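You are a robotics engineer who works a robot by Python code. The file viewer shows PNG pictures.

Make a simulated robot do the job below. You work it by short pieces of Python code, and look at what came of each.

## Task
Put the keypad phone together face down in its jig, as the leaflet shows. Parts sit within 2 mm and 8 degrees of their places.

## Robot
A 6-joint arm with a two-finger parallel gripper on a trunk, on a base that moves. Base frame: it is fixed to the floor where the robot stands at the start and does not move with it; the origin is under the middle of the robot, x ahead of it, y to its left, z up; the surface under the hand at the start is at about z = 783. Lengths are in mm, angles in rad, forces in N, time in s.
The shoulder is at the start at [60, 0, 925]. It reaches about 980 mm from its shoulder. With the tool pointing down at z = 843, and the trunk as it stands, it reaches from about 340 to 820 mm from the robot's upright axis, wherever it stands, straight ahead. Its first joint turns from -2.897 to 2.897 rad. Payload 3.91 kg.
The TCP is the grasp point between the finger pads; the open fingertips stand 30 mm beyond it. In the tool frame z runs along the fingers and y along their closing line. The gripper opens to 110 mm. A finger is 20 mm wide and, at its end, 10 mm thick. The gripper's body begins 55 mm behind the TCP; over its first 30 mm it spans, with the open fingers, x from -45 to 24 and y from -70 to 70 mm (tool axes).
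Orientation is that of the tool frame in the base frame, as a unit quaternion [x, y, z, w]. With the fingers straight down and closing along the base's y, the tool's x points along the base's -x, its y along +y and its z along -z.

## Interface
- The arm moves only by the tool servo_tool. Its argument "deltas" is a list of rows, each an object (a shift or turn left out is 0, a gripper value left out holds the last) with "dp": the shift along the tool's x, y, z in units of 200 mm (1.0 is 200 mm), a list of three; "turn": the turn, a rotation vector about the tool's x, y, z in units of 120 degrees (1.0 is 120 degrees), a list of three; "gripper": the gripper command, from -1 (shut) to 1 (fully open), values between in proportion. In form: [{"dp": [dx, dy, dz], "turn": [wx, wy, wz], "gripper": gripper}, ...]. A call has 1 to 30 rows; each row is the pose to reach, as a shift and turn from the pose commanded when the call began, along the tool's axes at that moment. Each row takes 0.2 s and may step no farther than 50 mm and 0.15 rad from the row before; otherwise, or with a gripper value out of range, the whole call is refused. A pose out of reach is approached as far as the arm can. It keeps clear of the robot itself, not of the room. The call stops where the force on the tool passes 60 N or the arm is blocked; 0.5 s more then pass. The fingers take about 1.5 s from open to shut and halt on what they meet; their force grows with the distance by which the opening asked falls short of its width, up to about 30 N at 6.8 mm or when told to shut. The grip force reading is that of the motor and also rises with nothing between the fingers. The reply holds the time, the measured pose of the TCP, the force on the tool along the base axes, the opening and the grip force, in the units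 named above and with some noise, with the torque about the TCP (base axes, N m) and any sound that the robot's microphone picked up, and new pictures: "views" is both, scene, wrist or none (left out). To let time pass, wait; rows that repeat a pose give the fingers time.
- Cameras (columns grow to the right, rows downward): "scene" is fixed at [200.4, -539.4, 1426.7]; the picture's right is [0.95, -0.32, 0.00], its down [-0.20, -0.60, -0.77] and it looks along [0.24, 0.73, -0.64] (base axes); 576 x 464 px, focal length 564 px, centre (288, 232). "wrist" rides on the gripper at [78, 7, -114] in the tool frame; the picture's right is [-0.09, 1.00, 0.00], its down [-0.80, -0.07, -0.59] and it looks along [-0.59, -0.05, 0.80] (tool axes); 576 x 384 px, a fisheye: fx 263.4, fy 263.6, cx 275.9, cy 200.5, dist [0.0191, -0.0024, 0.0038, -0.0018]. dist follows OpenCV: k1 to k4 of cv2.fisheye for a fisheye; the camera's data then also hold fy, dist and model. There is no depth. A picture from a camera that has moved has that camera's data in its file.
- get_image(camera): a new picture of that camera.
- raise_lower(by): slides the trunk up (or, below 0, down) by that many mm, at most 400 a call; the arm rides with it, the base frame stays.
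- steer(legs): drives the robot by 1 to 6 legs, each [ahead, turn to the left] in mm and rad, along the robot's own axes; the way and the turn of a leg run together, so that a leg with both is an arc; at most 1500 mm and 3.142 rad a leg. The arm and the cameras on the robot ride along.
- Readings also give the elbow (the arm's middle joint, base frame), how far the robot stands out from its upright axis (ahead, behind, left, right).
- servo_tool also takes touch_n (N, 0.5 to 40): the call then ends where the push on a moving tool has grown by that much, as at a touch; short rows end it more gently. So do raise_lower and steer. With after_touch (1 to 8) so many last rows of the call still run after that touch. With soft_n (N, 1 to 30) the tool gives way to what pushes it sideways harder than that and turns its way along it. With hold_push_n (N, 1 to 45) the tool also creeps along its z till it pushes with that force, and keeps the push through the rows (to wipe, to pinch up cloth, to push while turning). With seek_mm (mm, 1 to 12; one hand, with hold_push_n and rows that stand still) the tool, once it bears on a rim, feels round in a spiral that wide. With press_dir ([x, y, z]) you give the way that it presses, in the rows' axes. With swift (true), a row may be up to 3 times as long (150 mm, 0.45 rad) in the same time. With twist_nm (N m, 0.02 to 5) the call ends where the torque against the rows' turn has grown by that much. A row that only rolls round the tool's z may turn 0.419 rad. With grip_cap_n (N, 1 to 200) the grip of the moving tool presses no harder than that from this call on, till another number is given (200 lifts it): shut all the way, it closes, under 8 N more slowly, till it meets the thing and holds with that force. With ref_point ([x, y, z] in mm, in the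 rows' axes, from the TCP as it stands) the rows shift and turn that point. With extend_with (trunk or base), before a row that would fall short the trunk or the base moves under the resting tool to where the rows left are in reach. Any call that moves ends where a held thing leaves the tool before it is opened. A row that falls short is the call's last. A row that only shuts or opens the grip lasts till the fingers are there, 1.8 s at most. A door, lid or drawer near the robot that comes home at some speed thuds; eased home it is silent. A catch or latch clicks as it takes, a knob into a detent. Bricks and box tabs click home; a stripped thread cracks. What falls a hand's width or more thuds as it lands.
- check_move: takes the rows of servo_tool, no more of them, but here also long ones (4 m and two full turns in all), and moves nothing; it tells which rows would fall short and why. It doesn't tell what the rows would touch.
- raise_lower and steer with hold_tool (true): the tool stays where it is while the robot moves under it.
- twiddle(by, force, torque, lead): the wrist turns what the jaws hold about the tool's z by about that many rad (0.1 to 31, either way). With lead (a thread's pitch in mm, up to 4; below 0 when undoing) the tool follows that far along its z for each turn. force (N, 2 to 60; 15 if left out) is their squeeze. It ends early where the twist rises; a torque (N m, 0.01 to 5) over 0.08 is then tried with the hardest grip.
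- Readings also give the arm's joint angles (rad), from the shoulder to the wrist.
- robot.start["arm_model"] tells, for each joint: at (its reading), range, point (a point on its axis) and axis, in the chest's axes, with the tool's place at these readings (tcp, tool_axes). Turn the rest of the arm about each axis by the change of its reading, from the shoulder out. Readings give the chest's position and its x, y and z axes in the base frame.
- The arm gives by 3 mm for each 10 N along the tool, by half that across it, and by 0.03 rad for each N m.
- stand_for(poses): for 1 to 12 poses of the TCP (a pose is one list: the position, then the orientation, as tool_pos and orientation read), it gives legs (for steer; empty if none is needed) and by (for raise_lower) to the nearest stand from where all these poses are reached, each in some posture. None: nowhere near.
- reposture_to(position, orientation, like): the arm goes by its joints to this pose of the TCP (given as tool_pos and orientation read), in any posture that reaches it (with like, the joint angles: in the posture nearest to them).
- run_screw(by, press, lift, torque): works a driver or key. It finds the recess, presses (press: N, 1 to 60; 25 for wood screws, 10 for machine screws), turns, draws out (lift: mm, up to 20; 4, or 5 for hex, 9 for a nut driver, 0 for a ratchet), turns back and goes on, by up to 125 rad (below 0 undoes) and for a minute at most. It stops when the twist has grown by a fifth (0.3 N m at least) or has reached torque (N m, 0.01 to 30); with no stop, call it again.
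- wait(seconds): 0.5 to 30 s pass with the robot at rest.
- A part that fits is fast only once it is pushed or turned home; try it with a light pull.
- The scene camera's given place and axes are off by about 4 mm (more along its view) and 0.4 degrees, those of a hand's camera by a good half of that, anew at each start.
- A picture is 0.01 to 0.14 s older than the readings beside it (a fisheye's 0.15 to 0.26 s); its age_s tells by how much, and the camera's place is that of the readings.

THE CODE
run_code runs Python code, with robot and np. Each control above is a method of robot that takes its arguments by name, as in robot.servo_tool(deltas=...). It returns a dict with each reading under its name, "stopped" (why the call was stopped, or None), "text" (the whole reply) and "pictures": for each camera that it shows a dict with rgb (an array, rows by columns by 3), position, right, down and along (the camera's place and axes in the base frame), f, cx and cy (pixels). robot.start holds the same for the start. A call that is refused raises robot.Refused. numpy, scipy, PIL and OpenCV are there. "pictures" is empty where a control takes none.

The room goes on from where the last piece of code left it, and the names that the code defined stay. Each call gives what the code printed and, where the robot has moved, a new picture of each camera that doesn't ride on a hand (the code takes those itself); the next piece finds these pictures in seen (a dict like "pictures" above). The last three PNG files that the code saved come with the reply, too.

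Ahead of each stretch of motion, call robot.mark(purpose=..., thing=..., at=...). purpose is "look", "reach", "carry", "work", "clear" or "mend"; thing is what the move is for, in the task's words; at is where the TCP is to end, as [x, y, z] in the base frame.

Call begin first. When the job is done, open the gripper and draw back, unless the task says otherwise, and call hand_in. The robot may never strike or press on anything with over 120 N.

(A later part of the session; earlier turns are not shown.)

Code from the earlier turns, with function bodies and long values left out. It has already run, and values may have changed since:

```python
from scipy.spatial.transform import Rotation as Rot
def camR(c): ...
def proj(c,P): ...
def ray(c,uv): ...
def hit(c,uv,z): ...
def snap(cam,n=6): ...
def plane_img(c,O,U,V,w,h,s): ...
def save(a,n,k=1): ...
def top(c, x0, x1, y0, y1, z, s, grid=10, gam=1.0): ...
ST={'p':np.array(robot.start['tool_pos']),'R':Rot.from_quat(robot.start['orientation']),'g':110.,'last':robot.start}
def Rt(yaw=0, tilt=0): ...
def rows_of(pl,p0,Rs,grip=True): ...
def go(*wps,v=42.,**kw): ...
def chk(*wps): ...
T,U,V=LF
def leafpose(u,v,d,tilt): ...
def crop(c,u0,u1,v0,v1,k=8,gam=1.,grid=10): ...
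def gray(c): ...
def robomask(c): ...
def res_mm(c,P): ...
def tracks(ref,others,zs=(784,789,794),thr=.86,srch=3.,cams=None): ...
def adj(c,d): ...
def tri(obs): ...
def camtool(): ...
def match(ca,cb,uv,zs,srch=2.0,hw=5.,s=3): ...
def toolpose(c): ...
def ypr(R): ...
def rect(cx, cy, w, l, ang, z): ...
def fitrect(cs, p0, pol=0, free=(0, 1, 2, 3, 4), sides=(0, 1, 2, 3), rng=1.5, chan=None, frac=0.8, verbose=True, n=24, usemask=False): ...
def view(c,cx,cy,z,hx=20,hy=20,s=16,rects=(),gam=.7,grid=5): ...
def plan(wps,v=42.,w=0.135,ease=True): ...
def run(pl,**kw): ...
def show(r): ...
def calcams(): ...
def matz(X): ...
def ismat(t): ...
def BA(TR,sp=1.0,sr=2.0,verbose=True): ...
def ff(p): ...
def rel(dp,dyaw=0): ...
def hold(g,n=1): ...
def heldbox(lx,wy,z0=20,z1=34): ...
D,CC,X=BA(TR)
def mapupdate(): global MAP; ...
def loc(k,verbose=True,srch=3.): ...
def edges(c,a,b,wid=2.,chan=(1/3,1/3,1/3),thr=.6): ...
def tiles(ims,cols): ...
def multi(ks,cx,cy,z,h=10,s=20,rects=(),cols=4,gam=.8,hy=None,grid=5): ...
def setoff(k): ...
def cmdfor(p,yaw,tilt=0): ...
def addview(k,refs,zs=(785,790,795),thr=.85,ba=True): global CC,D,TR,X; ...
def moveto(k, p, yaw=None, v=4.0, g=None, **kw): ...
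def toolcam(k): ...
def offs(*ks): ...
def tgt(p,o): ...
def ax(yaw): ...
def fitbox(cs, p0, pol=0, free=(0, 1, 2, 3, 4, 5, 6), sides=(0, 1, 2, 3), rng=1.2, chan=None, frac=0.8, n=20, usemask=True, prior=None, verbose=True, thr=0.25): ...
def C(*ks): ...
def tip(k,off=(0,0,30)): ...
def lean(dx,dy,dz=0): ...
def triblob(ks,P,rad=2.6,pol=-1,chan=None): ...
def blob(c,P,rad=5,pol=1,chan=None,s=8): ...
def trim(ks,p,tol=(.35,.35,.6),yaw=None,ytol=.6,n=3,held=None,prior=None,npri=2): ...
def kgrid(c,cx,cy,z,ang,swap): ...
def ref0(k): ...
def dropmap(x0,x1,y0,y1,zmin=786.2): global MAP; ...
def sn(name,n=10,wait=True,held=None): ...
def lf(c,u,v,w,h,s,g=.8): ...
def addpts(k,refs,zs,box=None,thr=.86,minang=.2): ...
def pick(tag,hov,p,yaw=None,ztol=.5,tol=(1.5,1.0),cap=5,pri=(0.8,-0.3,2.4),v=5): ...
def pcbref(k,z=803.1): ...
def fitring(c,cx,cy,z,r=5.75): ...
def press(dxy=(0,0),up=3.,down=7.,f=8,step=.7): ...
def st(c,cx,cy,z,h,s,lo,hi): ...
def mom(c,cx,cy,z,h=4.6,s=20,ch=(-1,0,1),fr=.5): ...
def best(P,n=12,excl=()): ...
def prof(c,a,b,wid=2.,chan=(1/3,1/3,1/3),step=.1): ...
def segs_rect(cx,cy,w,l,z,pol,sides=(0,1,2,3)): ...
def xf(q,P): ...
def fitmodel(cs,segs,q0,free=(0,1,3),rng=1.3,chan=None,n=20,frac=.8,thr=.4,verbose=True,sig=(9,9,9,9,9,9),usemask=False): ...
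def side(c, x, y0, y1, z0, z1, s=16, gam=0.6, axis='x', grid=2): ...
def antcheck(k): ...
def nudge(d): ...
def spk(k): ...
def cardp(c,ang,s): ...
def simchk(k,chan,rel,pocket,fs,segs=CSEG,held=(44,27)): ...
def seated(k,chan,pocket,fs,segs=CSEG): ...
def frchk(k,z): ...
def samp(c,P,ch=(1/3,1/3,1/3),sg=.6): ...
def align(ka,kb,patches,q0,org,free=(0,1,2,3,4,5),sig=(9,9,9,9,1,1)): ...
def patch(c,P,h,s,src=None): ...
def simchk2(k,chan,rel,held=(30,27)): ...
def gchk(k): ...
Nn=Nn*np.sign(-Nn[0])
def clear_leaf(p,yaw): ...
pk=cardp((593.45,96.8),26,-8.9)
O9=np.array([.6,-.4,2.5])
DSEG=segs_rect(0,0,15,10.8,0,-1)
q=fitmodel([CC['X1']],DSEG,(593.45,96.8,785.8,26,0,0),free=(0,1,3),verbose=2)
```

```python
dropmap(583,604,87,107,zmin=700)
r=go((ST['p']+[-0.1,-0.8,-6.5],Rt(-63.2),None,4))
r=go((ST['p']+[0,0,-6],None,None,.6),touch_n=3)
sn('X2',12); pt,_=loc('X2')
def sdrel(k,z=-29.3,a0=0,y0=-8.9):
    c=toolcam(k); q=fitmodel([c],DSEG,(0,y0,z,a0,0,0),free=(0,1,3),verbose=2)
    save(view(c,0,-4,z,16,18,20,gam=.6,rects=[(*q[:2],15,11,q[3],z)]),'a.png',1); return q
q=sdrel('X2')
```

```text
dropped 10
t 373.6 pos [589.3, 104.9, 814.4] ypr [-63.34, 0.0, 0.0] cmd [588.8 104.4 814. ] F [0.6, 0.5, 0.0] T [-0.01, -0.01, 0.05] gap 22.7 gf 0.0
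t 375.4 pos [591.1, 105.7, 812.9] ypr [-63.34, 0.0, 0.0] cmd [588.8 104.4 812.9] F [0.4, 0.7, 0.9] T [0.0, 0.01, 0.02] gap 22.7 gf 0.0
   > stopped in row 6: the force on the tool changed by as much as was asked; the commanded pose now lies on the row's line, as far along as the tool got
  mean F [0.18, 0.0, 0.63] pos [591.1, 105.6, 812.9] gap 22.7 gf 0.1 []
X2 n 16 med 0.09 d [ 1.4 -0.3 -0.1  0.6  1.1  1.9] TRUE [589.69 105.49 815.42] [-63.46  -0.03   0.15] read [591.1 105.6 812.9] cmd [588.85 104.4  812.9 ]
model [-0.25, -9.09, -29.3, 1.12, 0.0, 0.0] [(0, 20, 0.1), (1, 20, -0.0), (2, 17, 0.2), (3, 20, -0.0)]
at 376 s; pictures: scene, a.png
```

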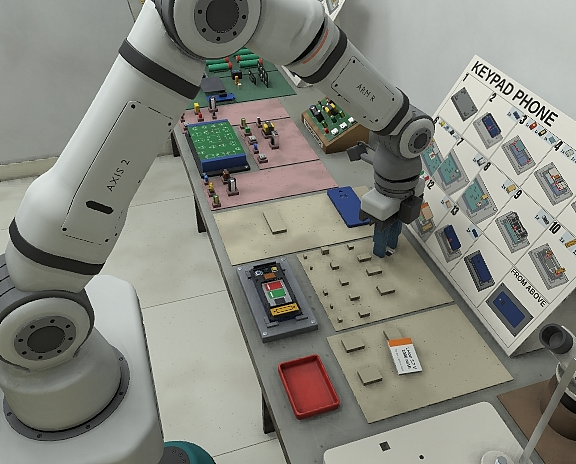

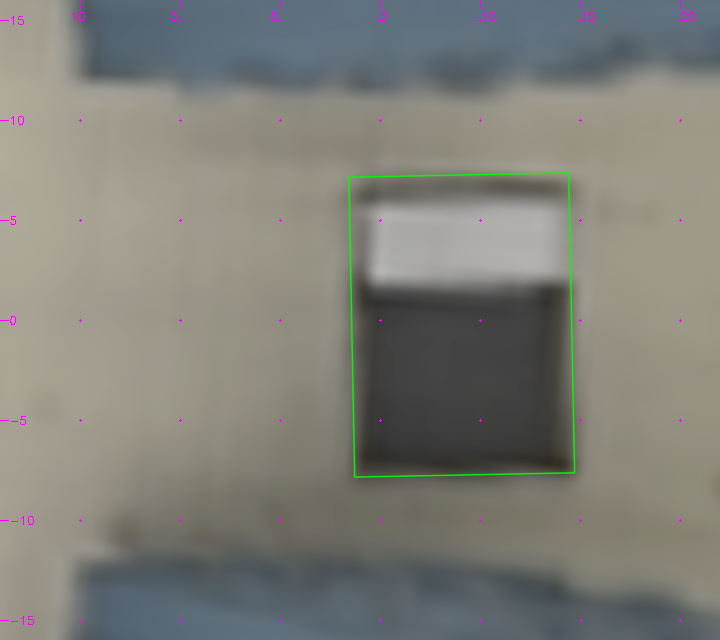

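```python
r=run(hold(0),grip_cap_n=5)
sn('X3',12); pt,_=loc('X3'); q=sdrel('X3')
```

```text
t 381.1 pos [590.5, 104.0, 813.7] ypr [-63.34, -0.2, 0.12] cmd [588.8 104.4 812.9] F [0.2, -0.4, 3.1] T [-0.02, 0.01, 0.0] gap 9.8 gf 4.9
   > mean force: [0.27, 0.34, 3.59]
  mean F [0.38, 0.12, 3.76] pos [590.5, 104.0, 813.7] gap 9.8 gf 4.9 []
X3 n 17 med 0.21 d [ 0.5  0.2 -0.   0.   3.   1.9] TRUE [589.97 104.93 817.44] [-63.14   0.02   0.23] read [590.5 104.  813.7] cmd [588.85 104.4  812.9 ]
model [-1.27, -8.89, -29.3, -4.82, 0.0, 0.0] [(0, 19, 0.08), (1, 13, 0.08), (2, 11, 0.13)]
at 389 s; pictures: scene, a.png
```

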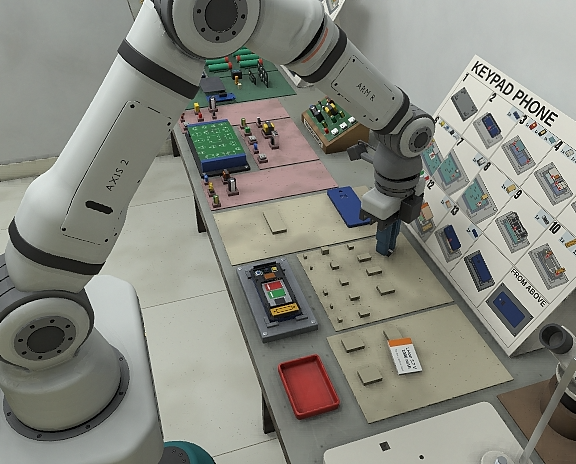

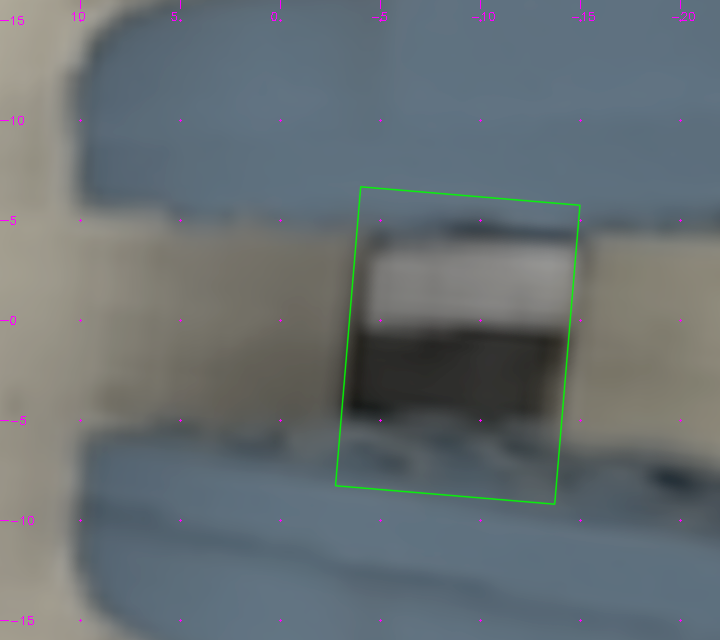

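```python
robot.mark(purpose="mend",thing="microSD card",at=[589.5,104.8,819])
p=ST['p']+[0,0,3.6]
run([(p,ST['R'],23),(p,ST['R'],23)],grip_cap_n=200)
sn('X4',14); pt,_=loc('X4')
zc=785.9-pt[2]; c=toolcam('X4'); save(view(c,0,-4,zc,16,18,20,gam=.6),'a.png',1)
```

```text
t 390.5 pos [590.2, 104.9, 816.3] ypr [-63.34, -0.16, -0.04] cmd [588.8 104.4 816.5] F [0.6, -0.1, -0.1] T [0.02, -0.03, -0.03] gap 23.7 gf 0.1
  mean F [0.13, -0.01, -0.47] pos [590.3, 104.9, 816.4] gap 23.7 gf 0.1 []
X4 n 20 med 0.14 d [ 0.2  0.2 -0.2  7.5  2.8  1. ] TRUE [590.17 104.93 819.09] [-63.12   0.34   0.29] read [590.3 104.9 816.4] cmd [588.85 104.4  816.5 ]
at 391 s; pictures: scene, a.png
```

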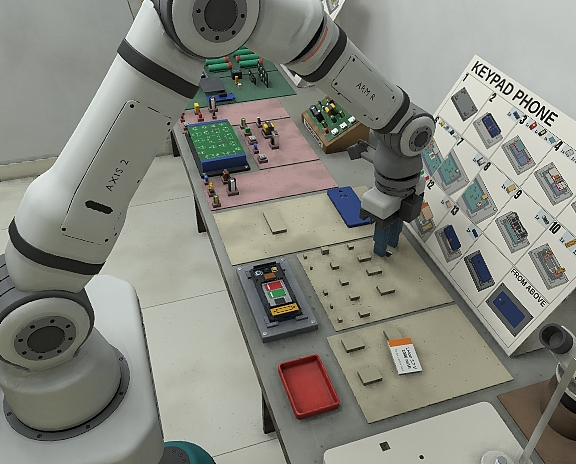

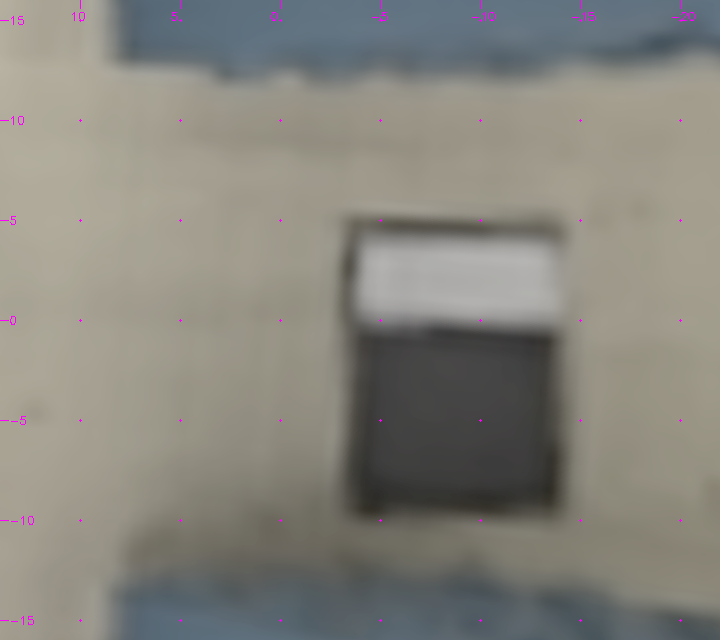

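```python
a=np.radians(26.8); ex=np.array([np.cos(a),np.sin(a),0]); ey=np.array([-np.sin(a),np.cos(a),0])
d=-2.15*ex+0.35*ey
r=go((ST['p']+d+[0,0,-2.2],None,None,2))
sn('X5',8); pt,_=loc('X5'); q=sdrel('X5',785.9-pt[2],y0=-9)
if abs(q[0])<.8 and -9.9<q[1]<-8.2:
    r=go((np.r_[ST['p'][:2],810.6],None,None,.8),touch_n=12)
    sn('X6',8); pt,_=loc('X6'); q=sdrel('X6',-29.2,y0=-9)
```

```text
t 391.8 pos [588.5, 103.4, 813.9] ypr [-63.34, -0.2, 0.12] cmd [586.8 103.7 814.3] F [0.4, 0.2, 0.7] T [0.01, 0.01, 0.03] gap 23.7 gf 0.0
  mean F [-0.15, -0.1, -0.03] pos [588.6, 103.4, 814.0] gap 23.7 gf 0.1 []
X5 n 21 med 0.18 d [-0.2  1.6 -0.3  3.8  4.2 -0.6] TRUE [587.86 103.92 817.48] [-63.06   0.21   0.34] read [588.6 103.4 814. ] cmd [586.77 103.74 814.3 ]
model [0.27, -8.56, -31.58, 1.43, 0.0, 0.0] [(0, 20, 0.1), (1, 20, -0.0), (2, 15, 0.2), (3, 20, 0.0)]
t 393.5 pos [588.4, 103.7, 813.4] ypr [-63.34, -0.16, -0.04] cmd [586.8 103.7 810.6] F [0.2, 0.0, 5.8] T [-0.02, 0.11, -0.03] gap 23.7 gf 0.2
  mean F [-0.29, -0.33, 5.12] pos [588.5, 103.7, 813.4] gap 23.5 gf 0.3 []
X6 n 16 med 0.15 d [-0.3  0.3 -0.9 -0.2  2.2 -0.1] TRUE [588.09 104.13 815.97] [-63.07   0.02   0.3 ] read [588.5 103.7 813.4] cmd [586.77 103.74 810.6 ]
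model [0.03, -8.24, -29.2, 1.34, 0.0, 0.0] [(0, 20, 0.15), (1, 20, -0.09), (2, 16, 0.14), (3, 20, -0.1)]
at 394 s; pictures: scene, a.png
```

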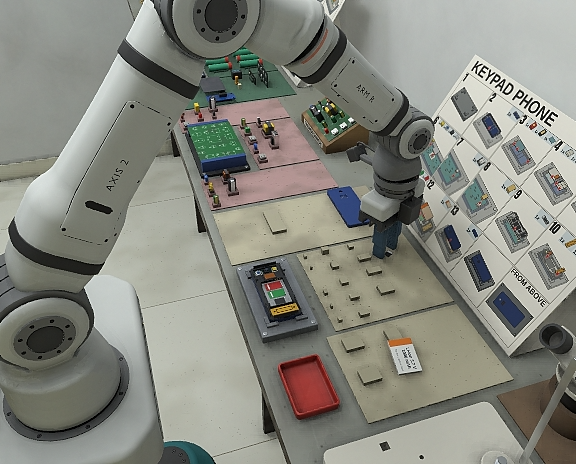

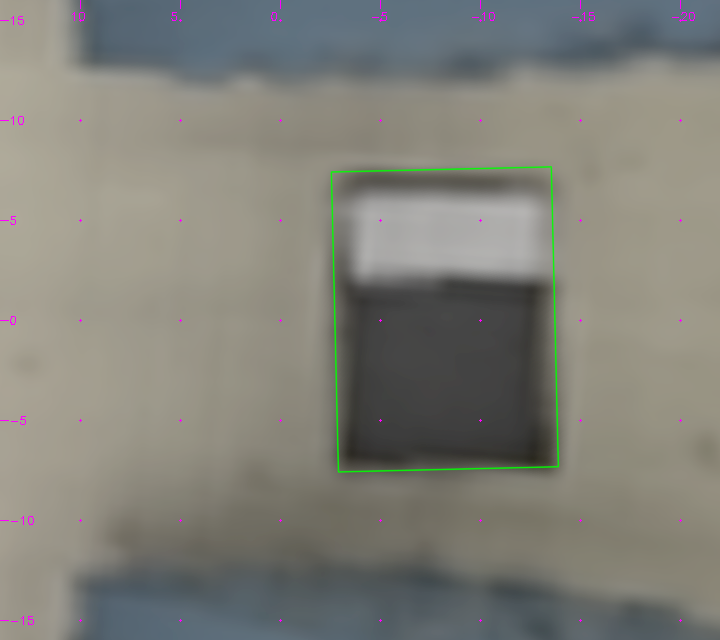

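```python
robot.mark(purpose="reach",thing="microSD card",at=[588,104,815.3])
r=run(hold(12.5),grip_cap_n=10)
sn('X7',12); pt,_=loc('X7'); q=sdrel('X7',-29.2,y0=-8.3)
```

```text
t 395.2 pos [588.3, 103.6, 813.4] ypr [-63.34, -0.2, 0.12] cmd [586.8 103.7 810.6] F [0.8, -1.7, 4.9] T [-0.02, 0.07, 0.01] gap 14.1 gf 7.3
   > mean force: [-0.26, -0.44, 4.94]
  mean F [1.16, -1.24, 5.58] pos [588.3, 103.6, 813.4] gap 14.0 gf 7.0 []
X7 n 16 med 0.12 d [-0.   0.3 -0.3 -0.1 -0.1  0.2] TRUE [588.02 103.66 815.52] [-63.16  -0.     0.26] read [588.3 103.6 813.4] cmd [586.77 103.74 810.6 ]
model [0.18, -9.34, -29.2, 1.55, 0.0, 0.0] [(0, 14, 0.14), (1, 20, 0.06), (2, 19, 0.13), (3, 20, -0.0)]
at 396 s; pictures: scene, a.png
```

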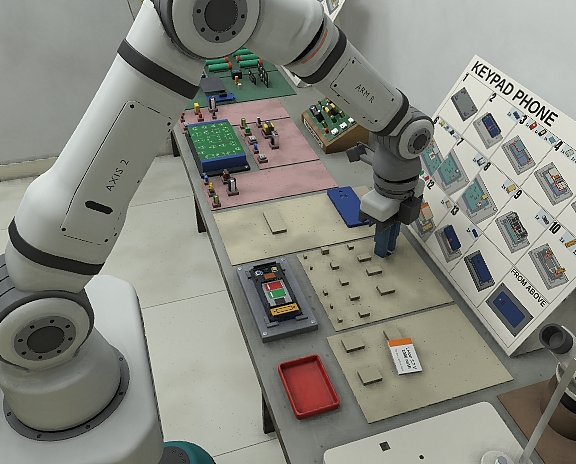

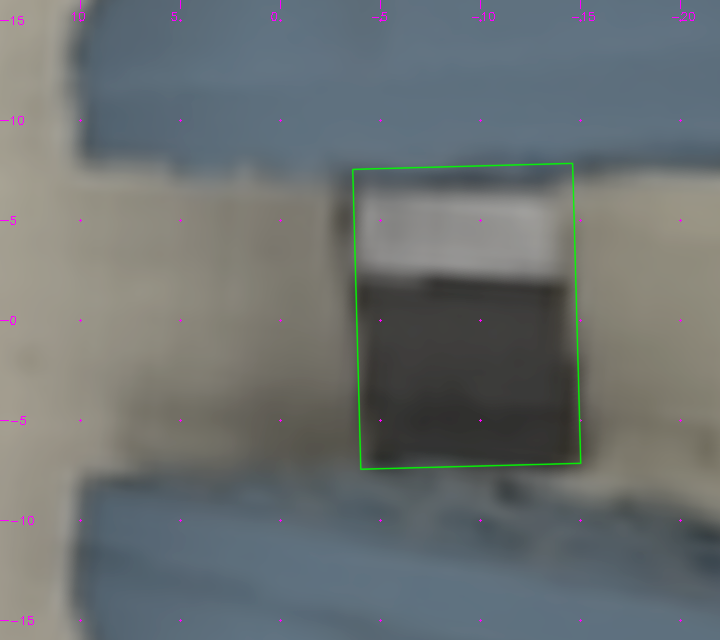

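```python
robot.mark(purpose="carry",thing="microSD card",at=[375.05,36.6,836.8])
r=go((ST['p']+[0,0,7.5],None,None,2.5))
sn('X8',12,held=(36,16)); pt,_=loc('X8'); q=sdrel('X8',-29.0,y0=-9)
for k in ['X6','X7','X8']:
    c=toolcam(k); print(k,'stripe y',edges(c,(4,-17,-29.2),(4,0,-29.2),1.2,thr=1.5),'dark y',edges(c,(-4,-17,-29.2),(-4,0,-29.2),1.5,thr=1.2),'x',edges(c,(-9,-8.8,-29.2),(9,-8.8,-29.2),3,thr=1.5))
```

```text
t 396.9 pos [588.0, 104.1, 817.1] ypr [-63.34, -0.1, 0.06] cmd [586.8 103.7 817.1] F [0.7, 0.1, 0.0] T [-0.01, 0.01, 0.03] gap 11.8 gf 0.1
   > stopped in row 3: the held thing left the tool; the commanded pose is now the measured one
  mean F [-0.31, 0.23, -0.14] pos [587.9, 104.1, 817.2] gap 11.8 gf 0.0 []
X8 n 21 med 0.17 d [-1.4  0.2 -1.3  5.3  3.2  0.4] TRUE [588.29 103.81 818.95] [-63.1    0.41   0.25] read [587.9 104.1 817.2] cmd [586.77 103.74 817.1 ]
model [-0.35, -10.46, -29.0, 0.35, 0.0, 0.0] [(0, 2, -0.25), (1, 7, 0.32), (2, 2, -0.18), (3, 20, 0.03)]
X6 stripe y [(-12.7, 2.9), (-3.8, -6.1), (-2.4, 3.2)] dark y [(-14.1, -4.5), (-3.1, 4.3)] x [(-7.4, -4.2), (2.3, 9.4), (6.1, -7.9), (7.4, 5.7)]
X7 stripe y [(-13.6, 2.1), (-3.9, -4.3), (-2.5, 2.9)] dark y [(-15.0, -3.6), (-3.9, 2.7)] x [(-7.3, -2.2), (2.3, 7.5), (6.2, -4.8), (7.5, 1.9)]
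X8 stripe y [(-11.9, -4.5), (-1.0, 4.2)] dark y [(-11.9, -2.8), (-1.1, 3.0)] x [(-5.2, -3.0), (4.3, 5.7), (5.6, -4.0)]
at 397 s; pictures: scene, a.png
```

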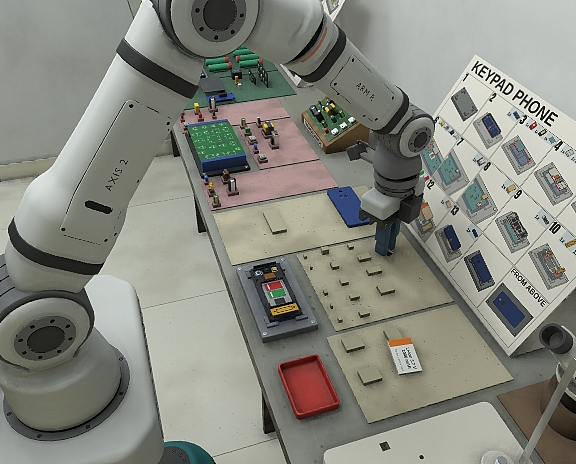

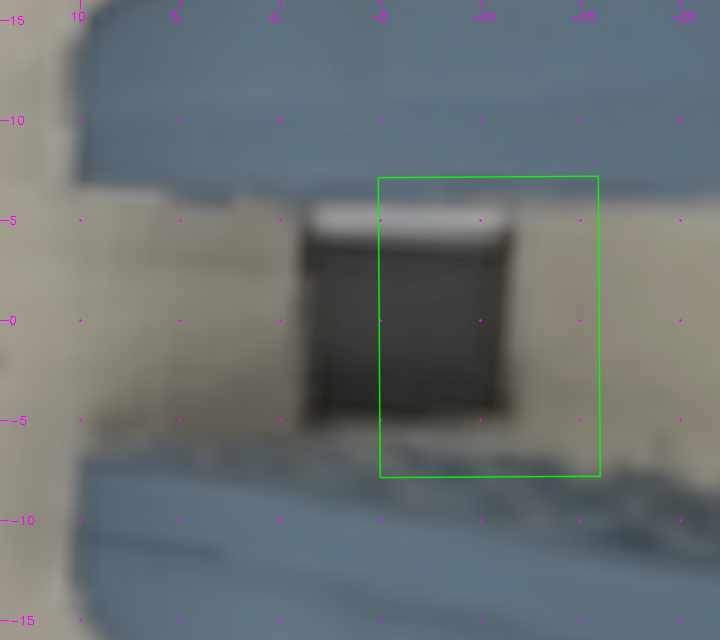

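```python
robot.mark(purpose="mend",thing="microSD card",at=[590,104.7,815.3])
print(ST['p'],ST['g'],ypr(ST['R']))
R1_=Rot.from_rotvec(np.radians(.35)*ey+np.radians(.5)*ex)*Rt(-63.2)
# the stop set the command to the measured pose
ST['p']=np.array(ST['last']['tool_pos'],float); ST['R']=Rot.from_quat(ST['last']['orientation']); print(ST['p'],r['tool_pos'])
base=np.array([586.77,103.74,0])
p1=base+2.1*ex-0.1*ey+[0,0,816.5]
r=run([(p1,R1_,22),(p1,R1_,22),(p1-[0,0,2],R1_,22)],grip_cap_n=200)
sn('X9',10); pt,_=loc('X9'); q=sdrel('X9',785.9-pt[2],y0=-8.8)
```

```text
[586.77163014 103.74228534 817.1       ] 12.5 [-63.2   0.    0. ]
[587.9 104.1 817.2] [588.0, 104.1, 817.1]
t 398.3 pos [589.3, 104.4, 814.7] ypr [-63.19, 0.43, -0.4] cmd [588.7 104.6 814.5] F [1.0, -0.3, 0.1] T [0.0, 0.0, -0.02] gap 21.6 gf 0.1
  mean F [0.31, -0.23, -0.08] pos [589.2, 104.4, 814.9] gap 21.6 gf 0.0 []
X9 n 22 med 0.16 d [ 0.6  0.1 -0.   5.9  1.9 -0.2] TRUE [588.94 104.82 816.42] [-63.1    0.74  -0.09] read [589.2 104.4 814.9] cmd [588.69 104.6  814.5 ]
model [1.05, -9.59, -30.52, 0.35, 0.0, 0.0] [(0, 18, 0.21), (1, 20, 0.05), (2, 14, 0.28), (3, 20, 0.1)]
at 399 s; pictures: scene, a.png
```

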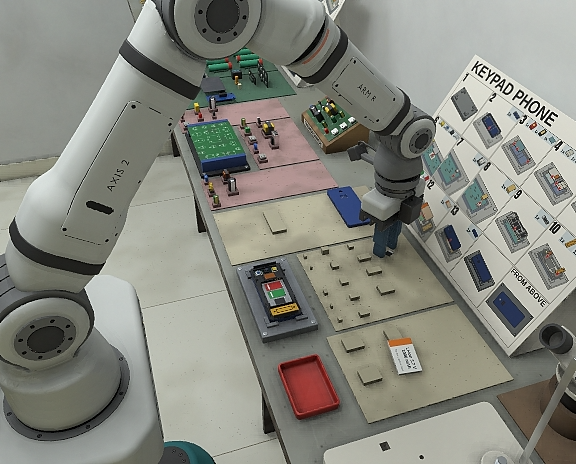

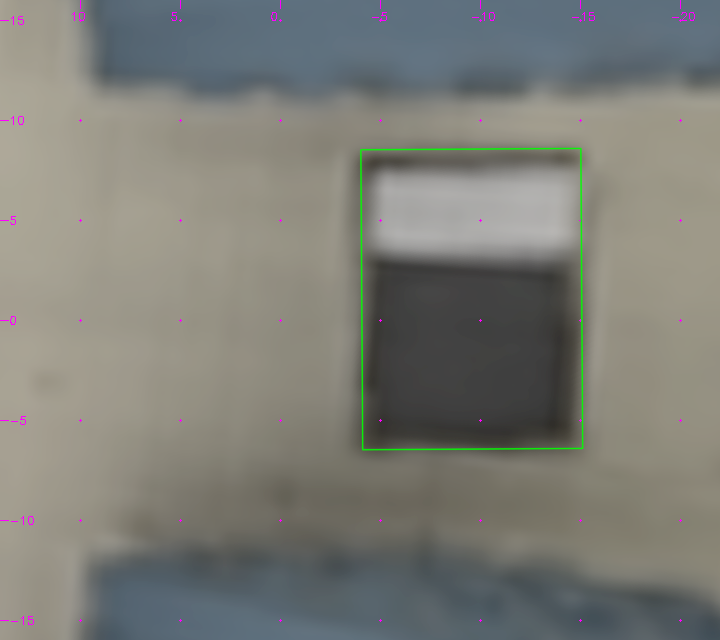

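```python
d=0.75*ex-1.0*ey
r=go((ST['p']+d+[0,0,-.4],None,None,1.),(np.r_[(ST['p']+d)[:2],811.7],None,None,.8),touch_n=8)
def ft(n=6):
    F=[];Tq=[]
    for i in range(n):
        r=robot.wait(seconds=.5) if i==0 else robot.get_image(camera='wrist')
        if i==0: print([k for k in r.keys()])
        break
    return r
r=ft(); print(r['text'])
sn('X10',10,wait=False); pt,_=loc('X10'); q=sdrel('X10',-29.25,y0=-8.8)
```

```text
t 400.0 pos [590.6, 104.7, 813.1] ypr [-63.09, 0.29, -0.18] cmd [589.8 104.  811.7] F [-1.1, 0.2, 5.2] T [-0.02, -0.07, 0.0] gap 21.5 gf 0.1
['stopped', 'text', 'time', 'tool_pos', 'orientation', 'force', 'mean force', 'torque', 'finger_gap', 'grip_force', 'joint angles', 'elbow', 'trunk travel left (down, up)', 'robot x, y, heading', 'stands out', 'chest position', 'chest axes', 'pictures']
time: 400.5
tool_pos: [590.6, 104.6, 813.2]
orientation: [0.523, 0.852, 0.002, -0.006]
force: [1.6, -0.9, 4.3]
mean force: [-0.67, -0.16, 5.1]
torque: [-0.05, -0.12, -0.04]
finger_gap: 21.6
grip_force: 0.2
joint angles: [-0.19, 0.564, 0.0, 1.758, 0.012, 0.827, 1.285]
elbow: [301.2, 44.6, 1242.9]
trunk travel left (down, up): [-350.0, 260.0]
robot x, y, heading: [0.2, 1.6, -0.004]
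stands out: [652.0, 260.0, 263.0, 263.0]
chest position: [0.0, 0.2, 925.6]
chest axes: [[1.0, 0.0, 0.0001], [0.0, 1.0, 0.0001], [-0.0001, -0.0001, 1.0]]
X10 n 16 med 0.13 d [ 0.9 -0.2  0.7  0.1  0.5  1.2] TRUE [590.19 103.46 815.01] [-63.27   0.66  -0.12] read [590.6 104.7 813.1] cmd [589.81 104.04 811.7 ]
model [0.25, -7.83, -29.25, 0.68, 0.0, 0.0] [(0, 16, 0.25), (1, 20, -0.02), (2, 18, 0.17), (3, 20, -0.04)]
at 401 s; pictures: scene, a.png
```

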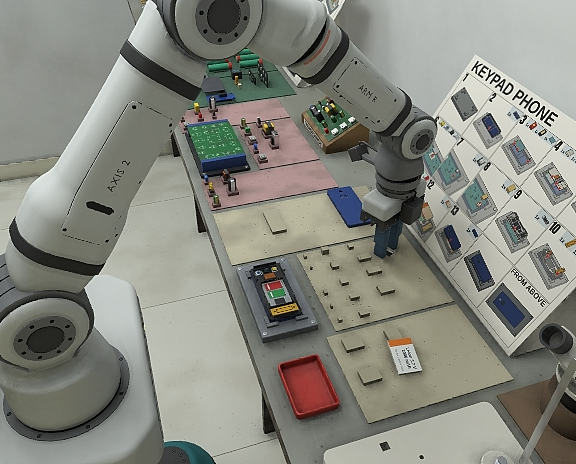

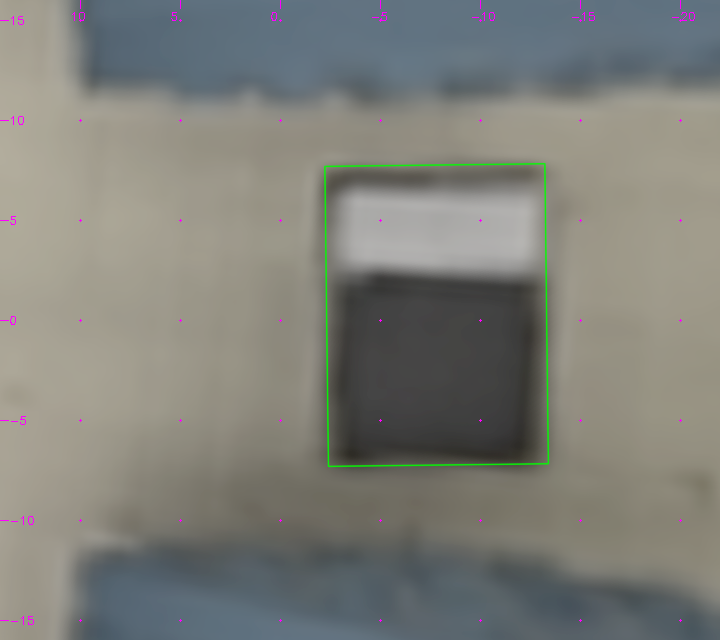

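```python
R2_=Rot.from_rotvec(np.radians(-.15)*ey)*ST['R']
p1=ST['p']+[0,0,.9]+0.15*ey
r=run([(p1,R2_,21.5),(p1,R2_,21.5)])
r=run(hold(13.4),grip_cap_n=3)
sn('X11',12); pt,_=loc('X11'); q=sdrel('X11',-29.25,y0=-8.2)
for k in ['X10','X11']:
    c=toolcam(k); print(k,'stripe y',edges(c,(4,-17,-29.2),(4,0,-29.2),1.2,thr=1.5),'dark y',edges(c,(-4,-17,-29.2),(-4,0,-29.2),1.5,thr=1.2),'x',edges(c,(-9,-8.,-29.2),(9,-8.,-29.2),3,thr=1.5))
```

```text
t 401.1 pos [590.4, 104.6, 813.1] ypr [-63.18, 0.41, 0.02] cmd [589.7 104.2 812.6] F [1.6, -1.0, 2.1] T [-0.03, -0.14, 0.02] gap 21.7 gf 0.6
t 401.9 pos [590.0, 105.1, 814.1] ypr [-63.18, 0.63, 0.15] cmd [589.7 104.2 812.6] F [1.2, 1.2, 4.4] T [0.03, -0.07, 0.01] gap 12.4 gf 0.8
   > mean force: [1.26, 0.03, 3.37]
  mean F [1.19, 0.99, 4.5] pos [589.9, 105.1, 814.0] gap 12.4 gf 0.3 []
X11 n 17 med 0.17 d [ 0.   0.4 -0.9  0.4  1.4  0.4] TRUE [589.43 104.15 816.41] [-63.15   0.67   0.24] read [589.9 105.1 814. ] cmd [589.74 104.18 812.6 ]
model [-0.04, -7.89, -29.25, 0.6, 0.0, 0.0] [(0, 20, 0.15), (1, 2, 0.63), (2, 16, 0.26), (3, 17, 0.02)]
X10 stripe y [(-12.7, 4.1), (-3.1, -4.2), (-1.7, 3.8)] dark y [(-13.4, -4.6), (-2.1, 4.3)] x [(-7.2, -3.9), (2.4, 10.1), (6.3, -7.0), (7.7, 4.1)]
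X11 stripe y [(-14.1, -2.1), (-12.6, 2.3), (-1.8, 2.0)] dark y [(-13.4, -3.3), (-2.5, 2.2)] x [(-6.3, -3.0), (3.3, 5.9), (6.0, -3.3)]
at 402 s; pictures: scene, a.png
```

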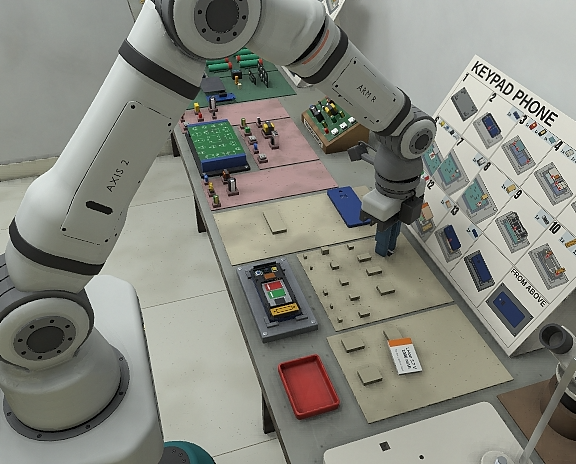

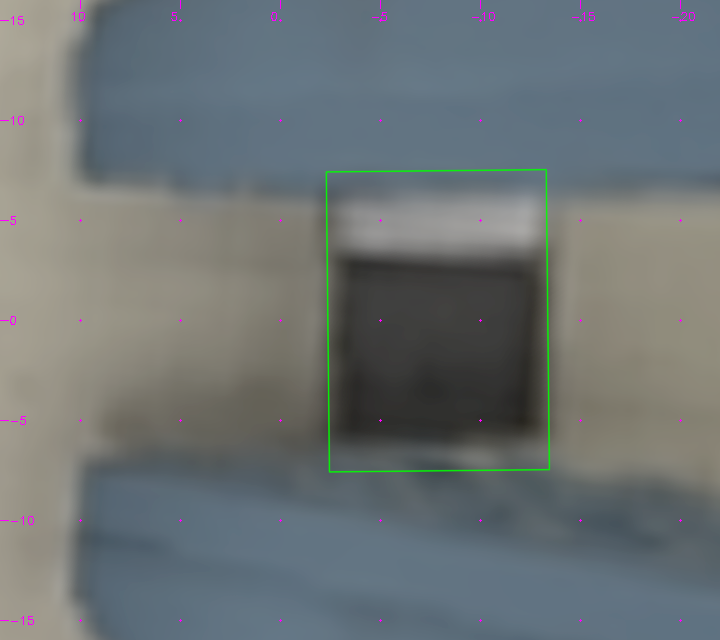

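```python
R3_=Rot.from_rotvec(np.radians(0.1)*ey+np.radians(.35)*ex)*Rt(-63.2)
p=np.r_[ST['p'][:2],816.2]
run([(p,R3_,20.5),(p,R3_,20.5)],grip_cap_n=200)
sn('X12',10); pt,_=loc('X12'); q=sdrel('X12',785.9-pt[2],y0=-8.5)
c=toolcam('X12'); print(edges(c,(-12,q[1],785.9-pt[2]),(12,q[1],785.9-pt[2]),3,thr=1.5))
save(view(CC['Q1'],560,112,790,50,45,8,gam=.7,grid=10),'b.png',1)
save(view(CC['R1'],540,100,785,115,70,5,gam=.7,grid=10),'c.png',1)
```

```text
t 403.1 pos [589.2, 104.0, 816.2] ypr [-63.09, 0.49, -0.3] cmd [589.7 104.2 816.2] F [0.4, 0.5, 0.3] T [0.01, 0.0, -0.02] gap 20.6 gf 0.1
  mean F [-0.05, 0.04, -0.05] pos [589.2, 104.1, 816.3] gap 20.6 gf 0.1 []
X12 n 19 med 0.16 d [ 0.6  1.1 -0.5  8.5  1.5  1.9] TRUE [589.86 103.73 818.42] [-63.19   1.03  -0.15] read [589.2 104.1 816.3] cmd [589.74 104.18 816.2 ]
model [-0.0, -8.47, -32.52, 0.55, 0.0, 0.0] [(0, 19, 0.09), (2, 19, 0.1)]
[(-4.8, -4.3), (9.5, 3.8), (10.7, -1.7)]
at 404 s; pictures: scene, a.png, b.png, c.png
```

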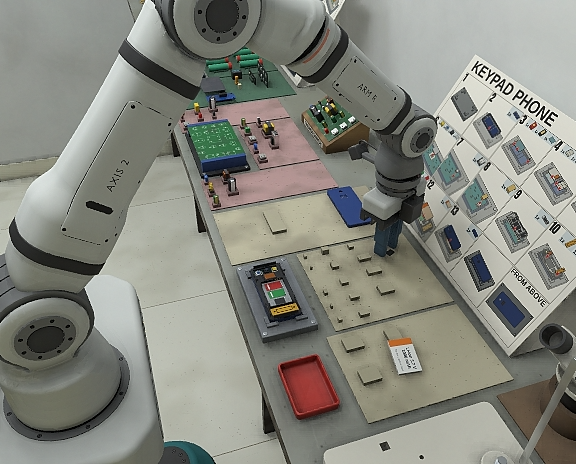

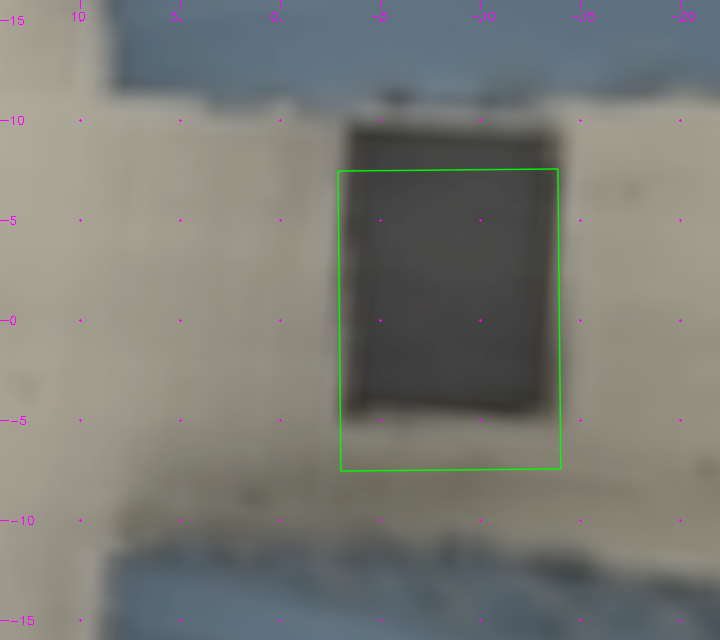

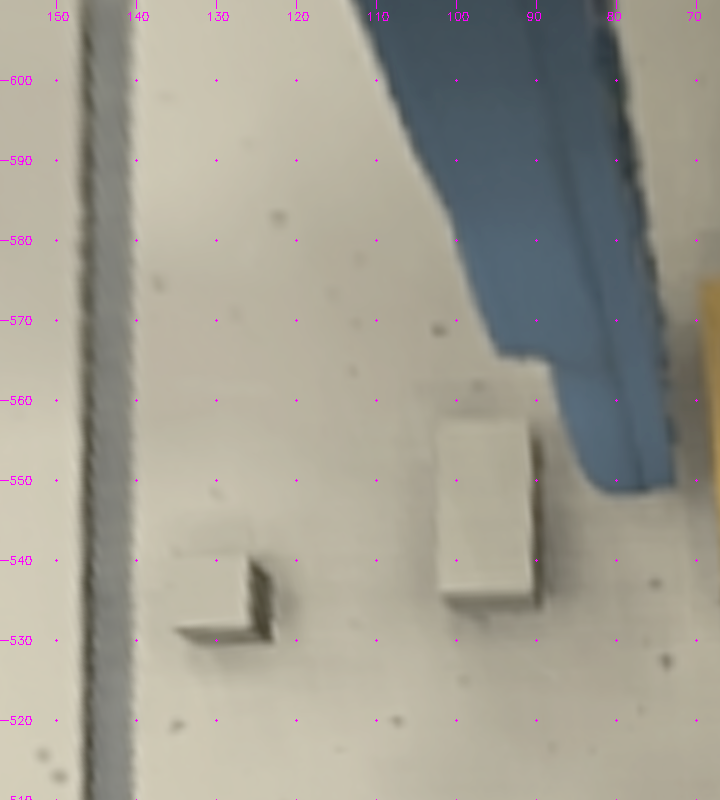

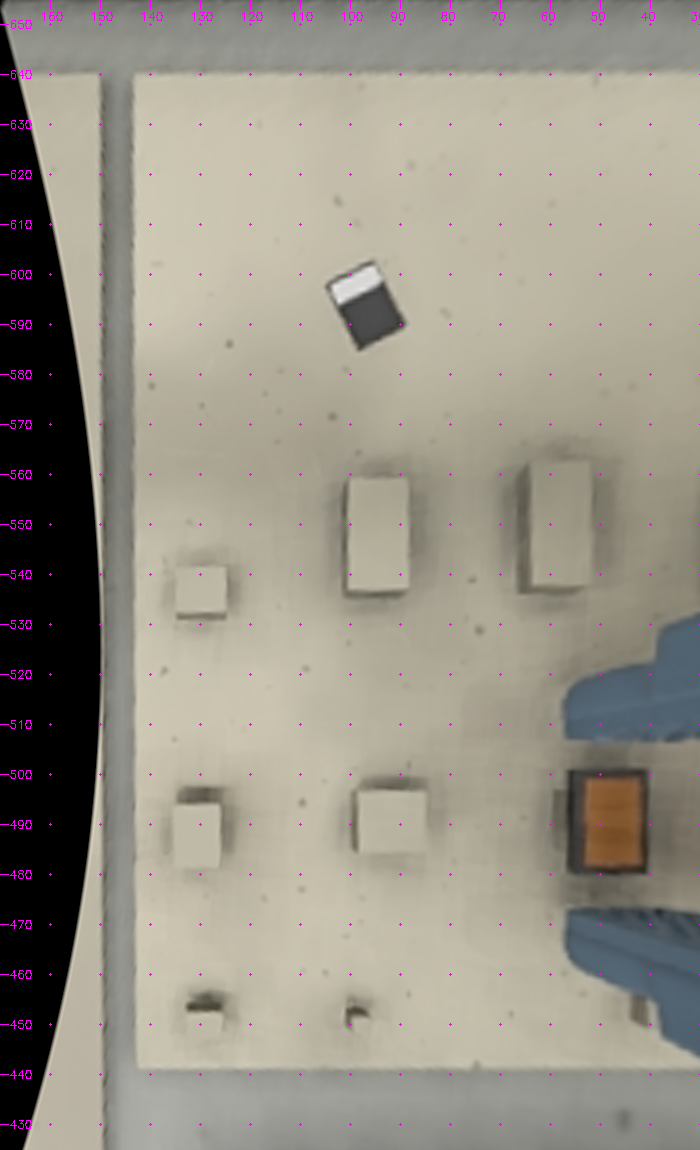

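```python
c=toolcam('X12'); pt,Rk=toolpose(CC['X12'])
qc=fitmodel([CC['X12']],DSEG,(595.8,97.1,785.8,26,0,0),free=(0,1,3),verbose=2)
for k in ['R1','R2a','Q1','O1','G1','M1','C5','P1']:
    try:
        print(k,[ (x,edges(CC[k],(x,139,785),(x,153,785),6,thr=1.2)) for x in (568,)], 'slope',round((146-CC[k]['position'][1])/(CC[k]['position'][2]-785),2))
    except Exception as e: print(k,e)
ks=best([536,130,792],8); print(ks)
save(multi(ks,536,130,792,12,12,cols=4),'a.png',1)
save(multi(best([568,146,785],4),568,146,785,14,11,cols=4),'b.png',1)
```

```text
model [595.43, 97.69, 785.8, 26.37, 0.0, 0.0] [(0, 20, 0.0), (1, 20, -0.3), (2, 20, 0.05), (3, 20, -0.3)]
R1 [(568, [(143.1, -4.4), (149.7, 7.6), (151.8, -10.5)])] slope 0.09
R2a [(568, [(143.2, -4.9), (147.3, -1.2), (148.5, -1.3), (149.7, 7.7), (151.2, -9.8), (152.0, -7.6)])] slope 0.09
Q1 [(568, [(142.9, -3.9), (147.9, -2.2), (149.7, 5.8)])] slope 0.54
O1 [(568, [])] slope 0.06
G1 [(568, [(142.8, -3.1), (148.3, -1.3), (150.0, 5.7)])] slope 0.28
M1 [(568, [])] slope 0.29
C5 [(568, [(142.6, -4.4), (149.2, 6.1)])] slope -0.19
P1 [(568, [])] slope -0.52
['R2a', 'X7', 'R1', 'X1', 'G3', 'G1', 'C5', 'C2']
at 404 s; pictures: a.png, b.png
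```

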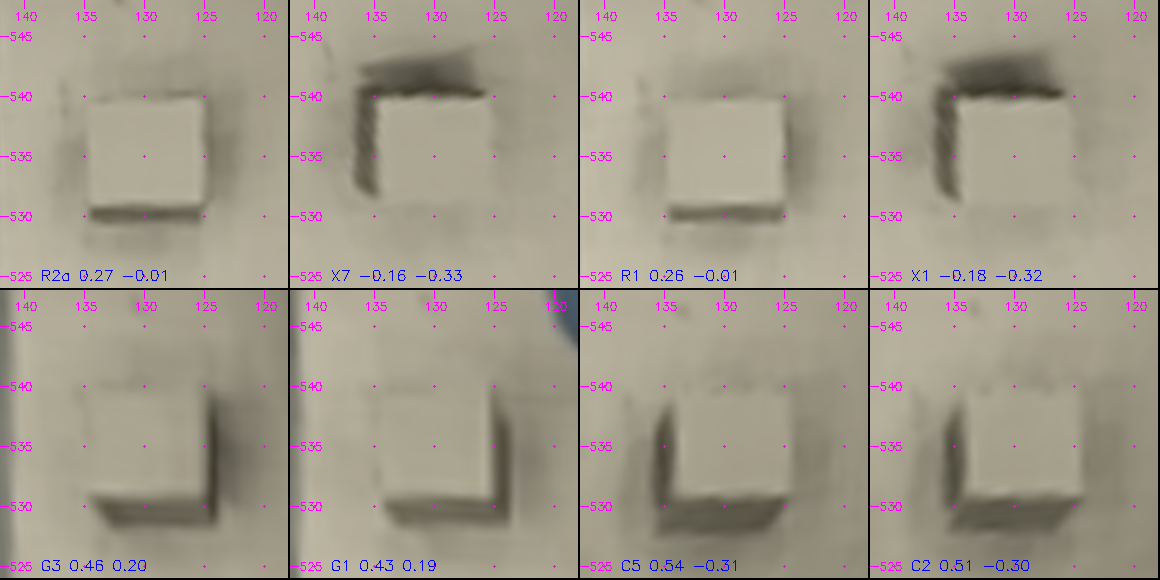

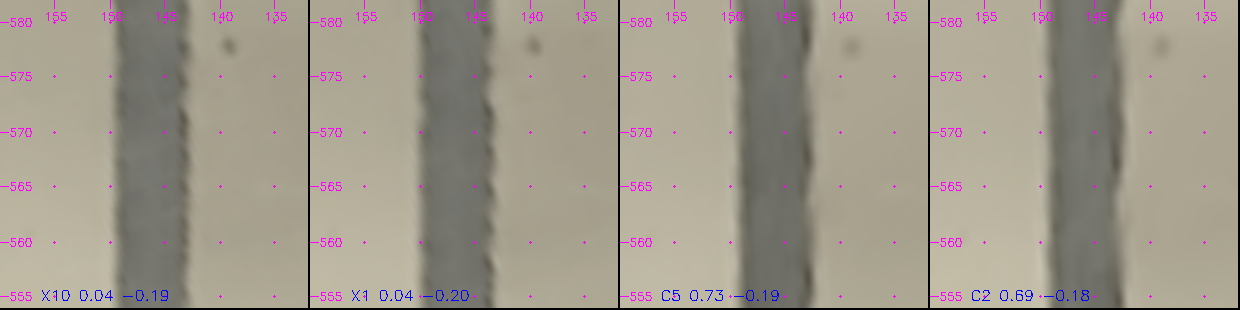

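```python
robot.mark(purpose="mend",thing="microSD card",at=[598.5,91,816.2])
RL=lambda yaw: Rot.from_rotvec(np.radians(.15)*np.array([-np.sin(np.radians(yaw+90)),np.cos(np.radians(yaw+90)),0]))*Rt(yaw)
p=ST['p']+2.35*ex+(-8.6-6.8)*ey+[0,0,1.0]
r=run([(ST['p']+[0,0,1.],ST['R'],20.5)]+plan([(p,RL(-63.6),0,8)],v=8),grip_cap_n=200)
r=go((ST['p']+[0,0,-5],None,None,.6),touch_n=3)
sn('Y1',10); pt,_=loc('Y1')
def sdvis(k,z=-30.15):
    c=toolcam(k); save(view(c,0,8,z,16,14,20,gam=.6),'a.png',1)
    print('near edge',[edges(c,(x,10.6,z),(x,20,z),1.2,thr=1.2) for x in(-4.5,0,4.5)],'ends',edges(c,(-12,11.3,z),(12,11.3,z),.4,thr=1.5))
sdvis('Y1')
```

```text
t 404.7 pos [598.1, 90.4, 815.6] ypr [-63.44, 0.23, -0.28] cmd [598.8  91.5 817.2] F [-0.2, 1.5, -0.5] T [-0.01, -0.01, -0.01] gap 0.0 gf 20.7
t 406.6 pos [598.2, 89.9, 813.8] ypr [-63.44, 0.23, -0.28] cmd [598.8  91.5 813.8] F [-1.1, -0.9, 0.5] T [-0.03, -0.02, 0.01] gap 0.0 gf 20.8
   > stopped in row 7: the force on the tool changed by as much as was asked; the commanded pose now lies on the row's line, as far along as the tool got
  mean F [0.0, -0.11, 0.79] pos [598.2, 89.9, 813.8] gap 0.0 gf 20.7 []
Y1 n 16 med 0.16 d [-0.8 -0.8  0.2  0.6  1.1  0.7] TRUE [598.98  91.59 816.29] [-63.44   0.14  -0.18] read [598.2  89.9 813.8] cmd [598.78  91.49 813.8 ]
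near edge [[(12.6, 8.5)], [(12.4, 5.6)], [(12.5, 8.9)]] ends [(-7.5, -6.3), (6.9, 6.4)]
at 407 s; pictures: scene, a.png
```

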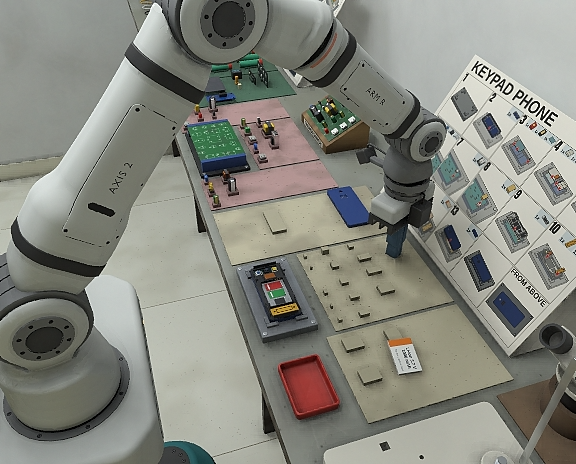

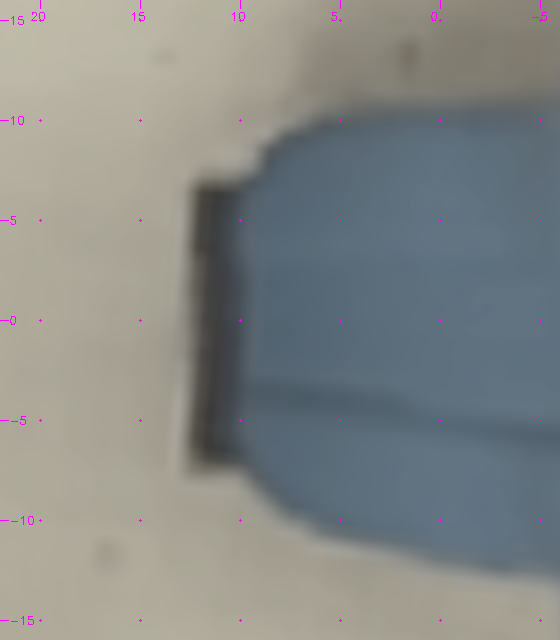

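```python
o=offs('Y1'); z=ST['p'][2]-.8
r=go((np.r_[ST['p'][:2],z],None,None,.8),(np.r_[np.array([568.3,130.0])-o[:2],z],RL(-90),None,3.2))
sn('Y2',10); pt,_=loc('Y2'); sdvis('Y2')
print('groove in tool frame',edges(toolcam('Y2'),(0,13.5,-31.15),(0,24,-31.15),5,thr=1.2),edges(toolcam('Y2'),(14,9,-31.15),(14,24,-31.15),2,thr=1.2))
```

```text
t 410.9 pos [568.2, 129.9, 813.3] ypr [-90.0, -0.16, -0.16] cmd [568.1 129.9 813. ] F [0.0, 0.9, 0.1] T [-0.02, 0.0, 0.03] gap 0.0 gf 20.8
  mean F [0.37, 0.07, 0.4] pos [568.4, 129.7, 813.3] gap 0.0 gf 20.7 []
Y2 n 21 med 0.12 d [ 0.3 -0.5 -1.4 -1.1 -1.  -2.8] TRUE [568.04 128.85 816.09] [-89.87  -0.18  -0.05] read [568.4 129.7 813.3] cmd [568.1 129.9 813. ]
near edge [[(15.1, -2.3)], [(15.7, -1.7)], [(14.9, 2.8), (15.8, -5.6)]] ends [(9.1, -1.7), (10.4, 1.9)]
groove in tool frame [(15.3, -2.6), (21.2, 4.3)] [(14.6, -4.6), (21.4, 4.4)]
at 411 s; pictures: scene, a.png
```

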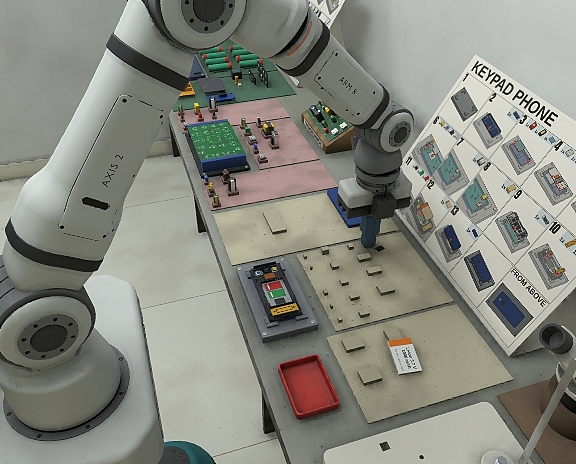

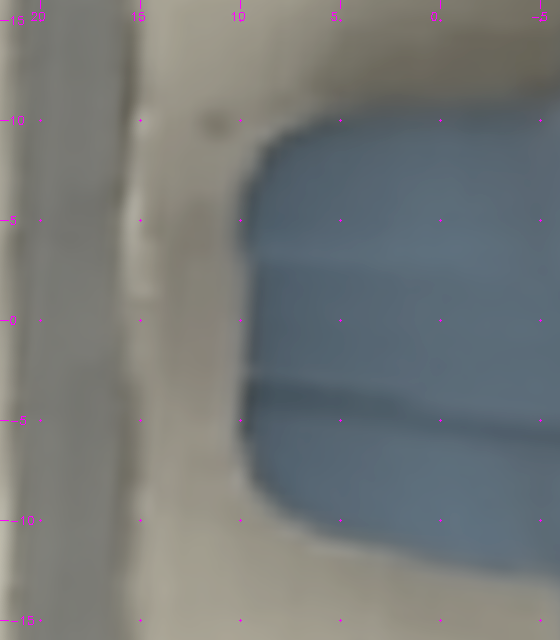

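```python
save(view(CC['Y2'],582,112,785.9,30,30,12,gam=.6,grid=5),'a.png',1)
c=snap('scene',10); cs=dict(CC['S1']); cs['rgb']=c['rgb']
save(view(cs,582,112,785.9,30,30,10,gam=.8,grid=5),'b.png',1)
```

```text
at 411 s; pictures: a.png, b.png
```

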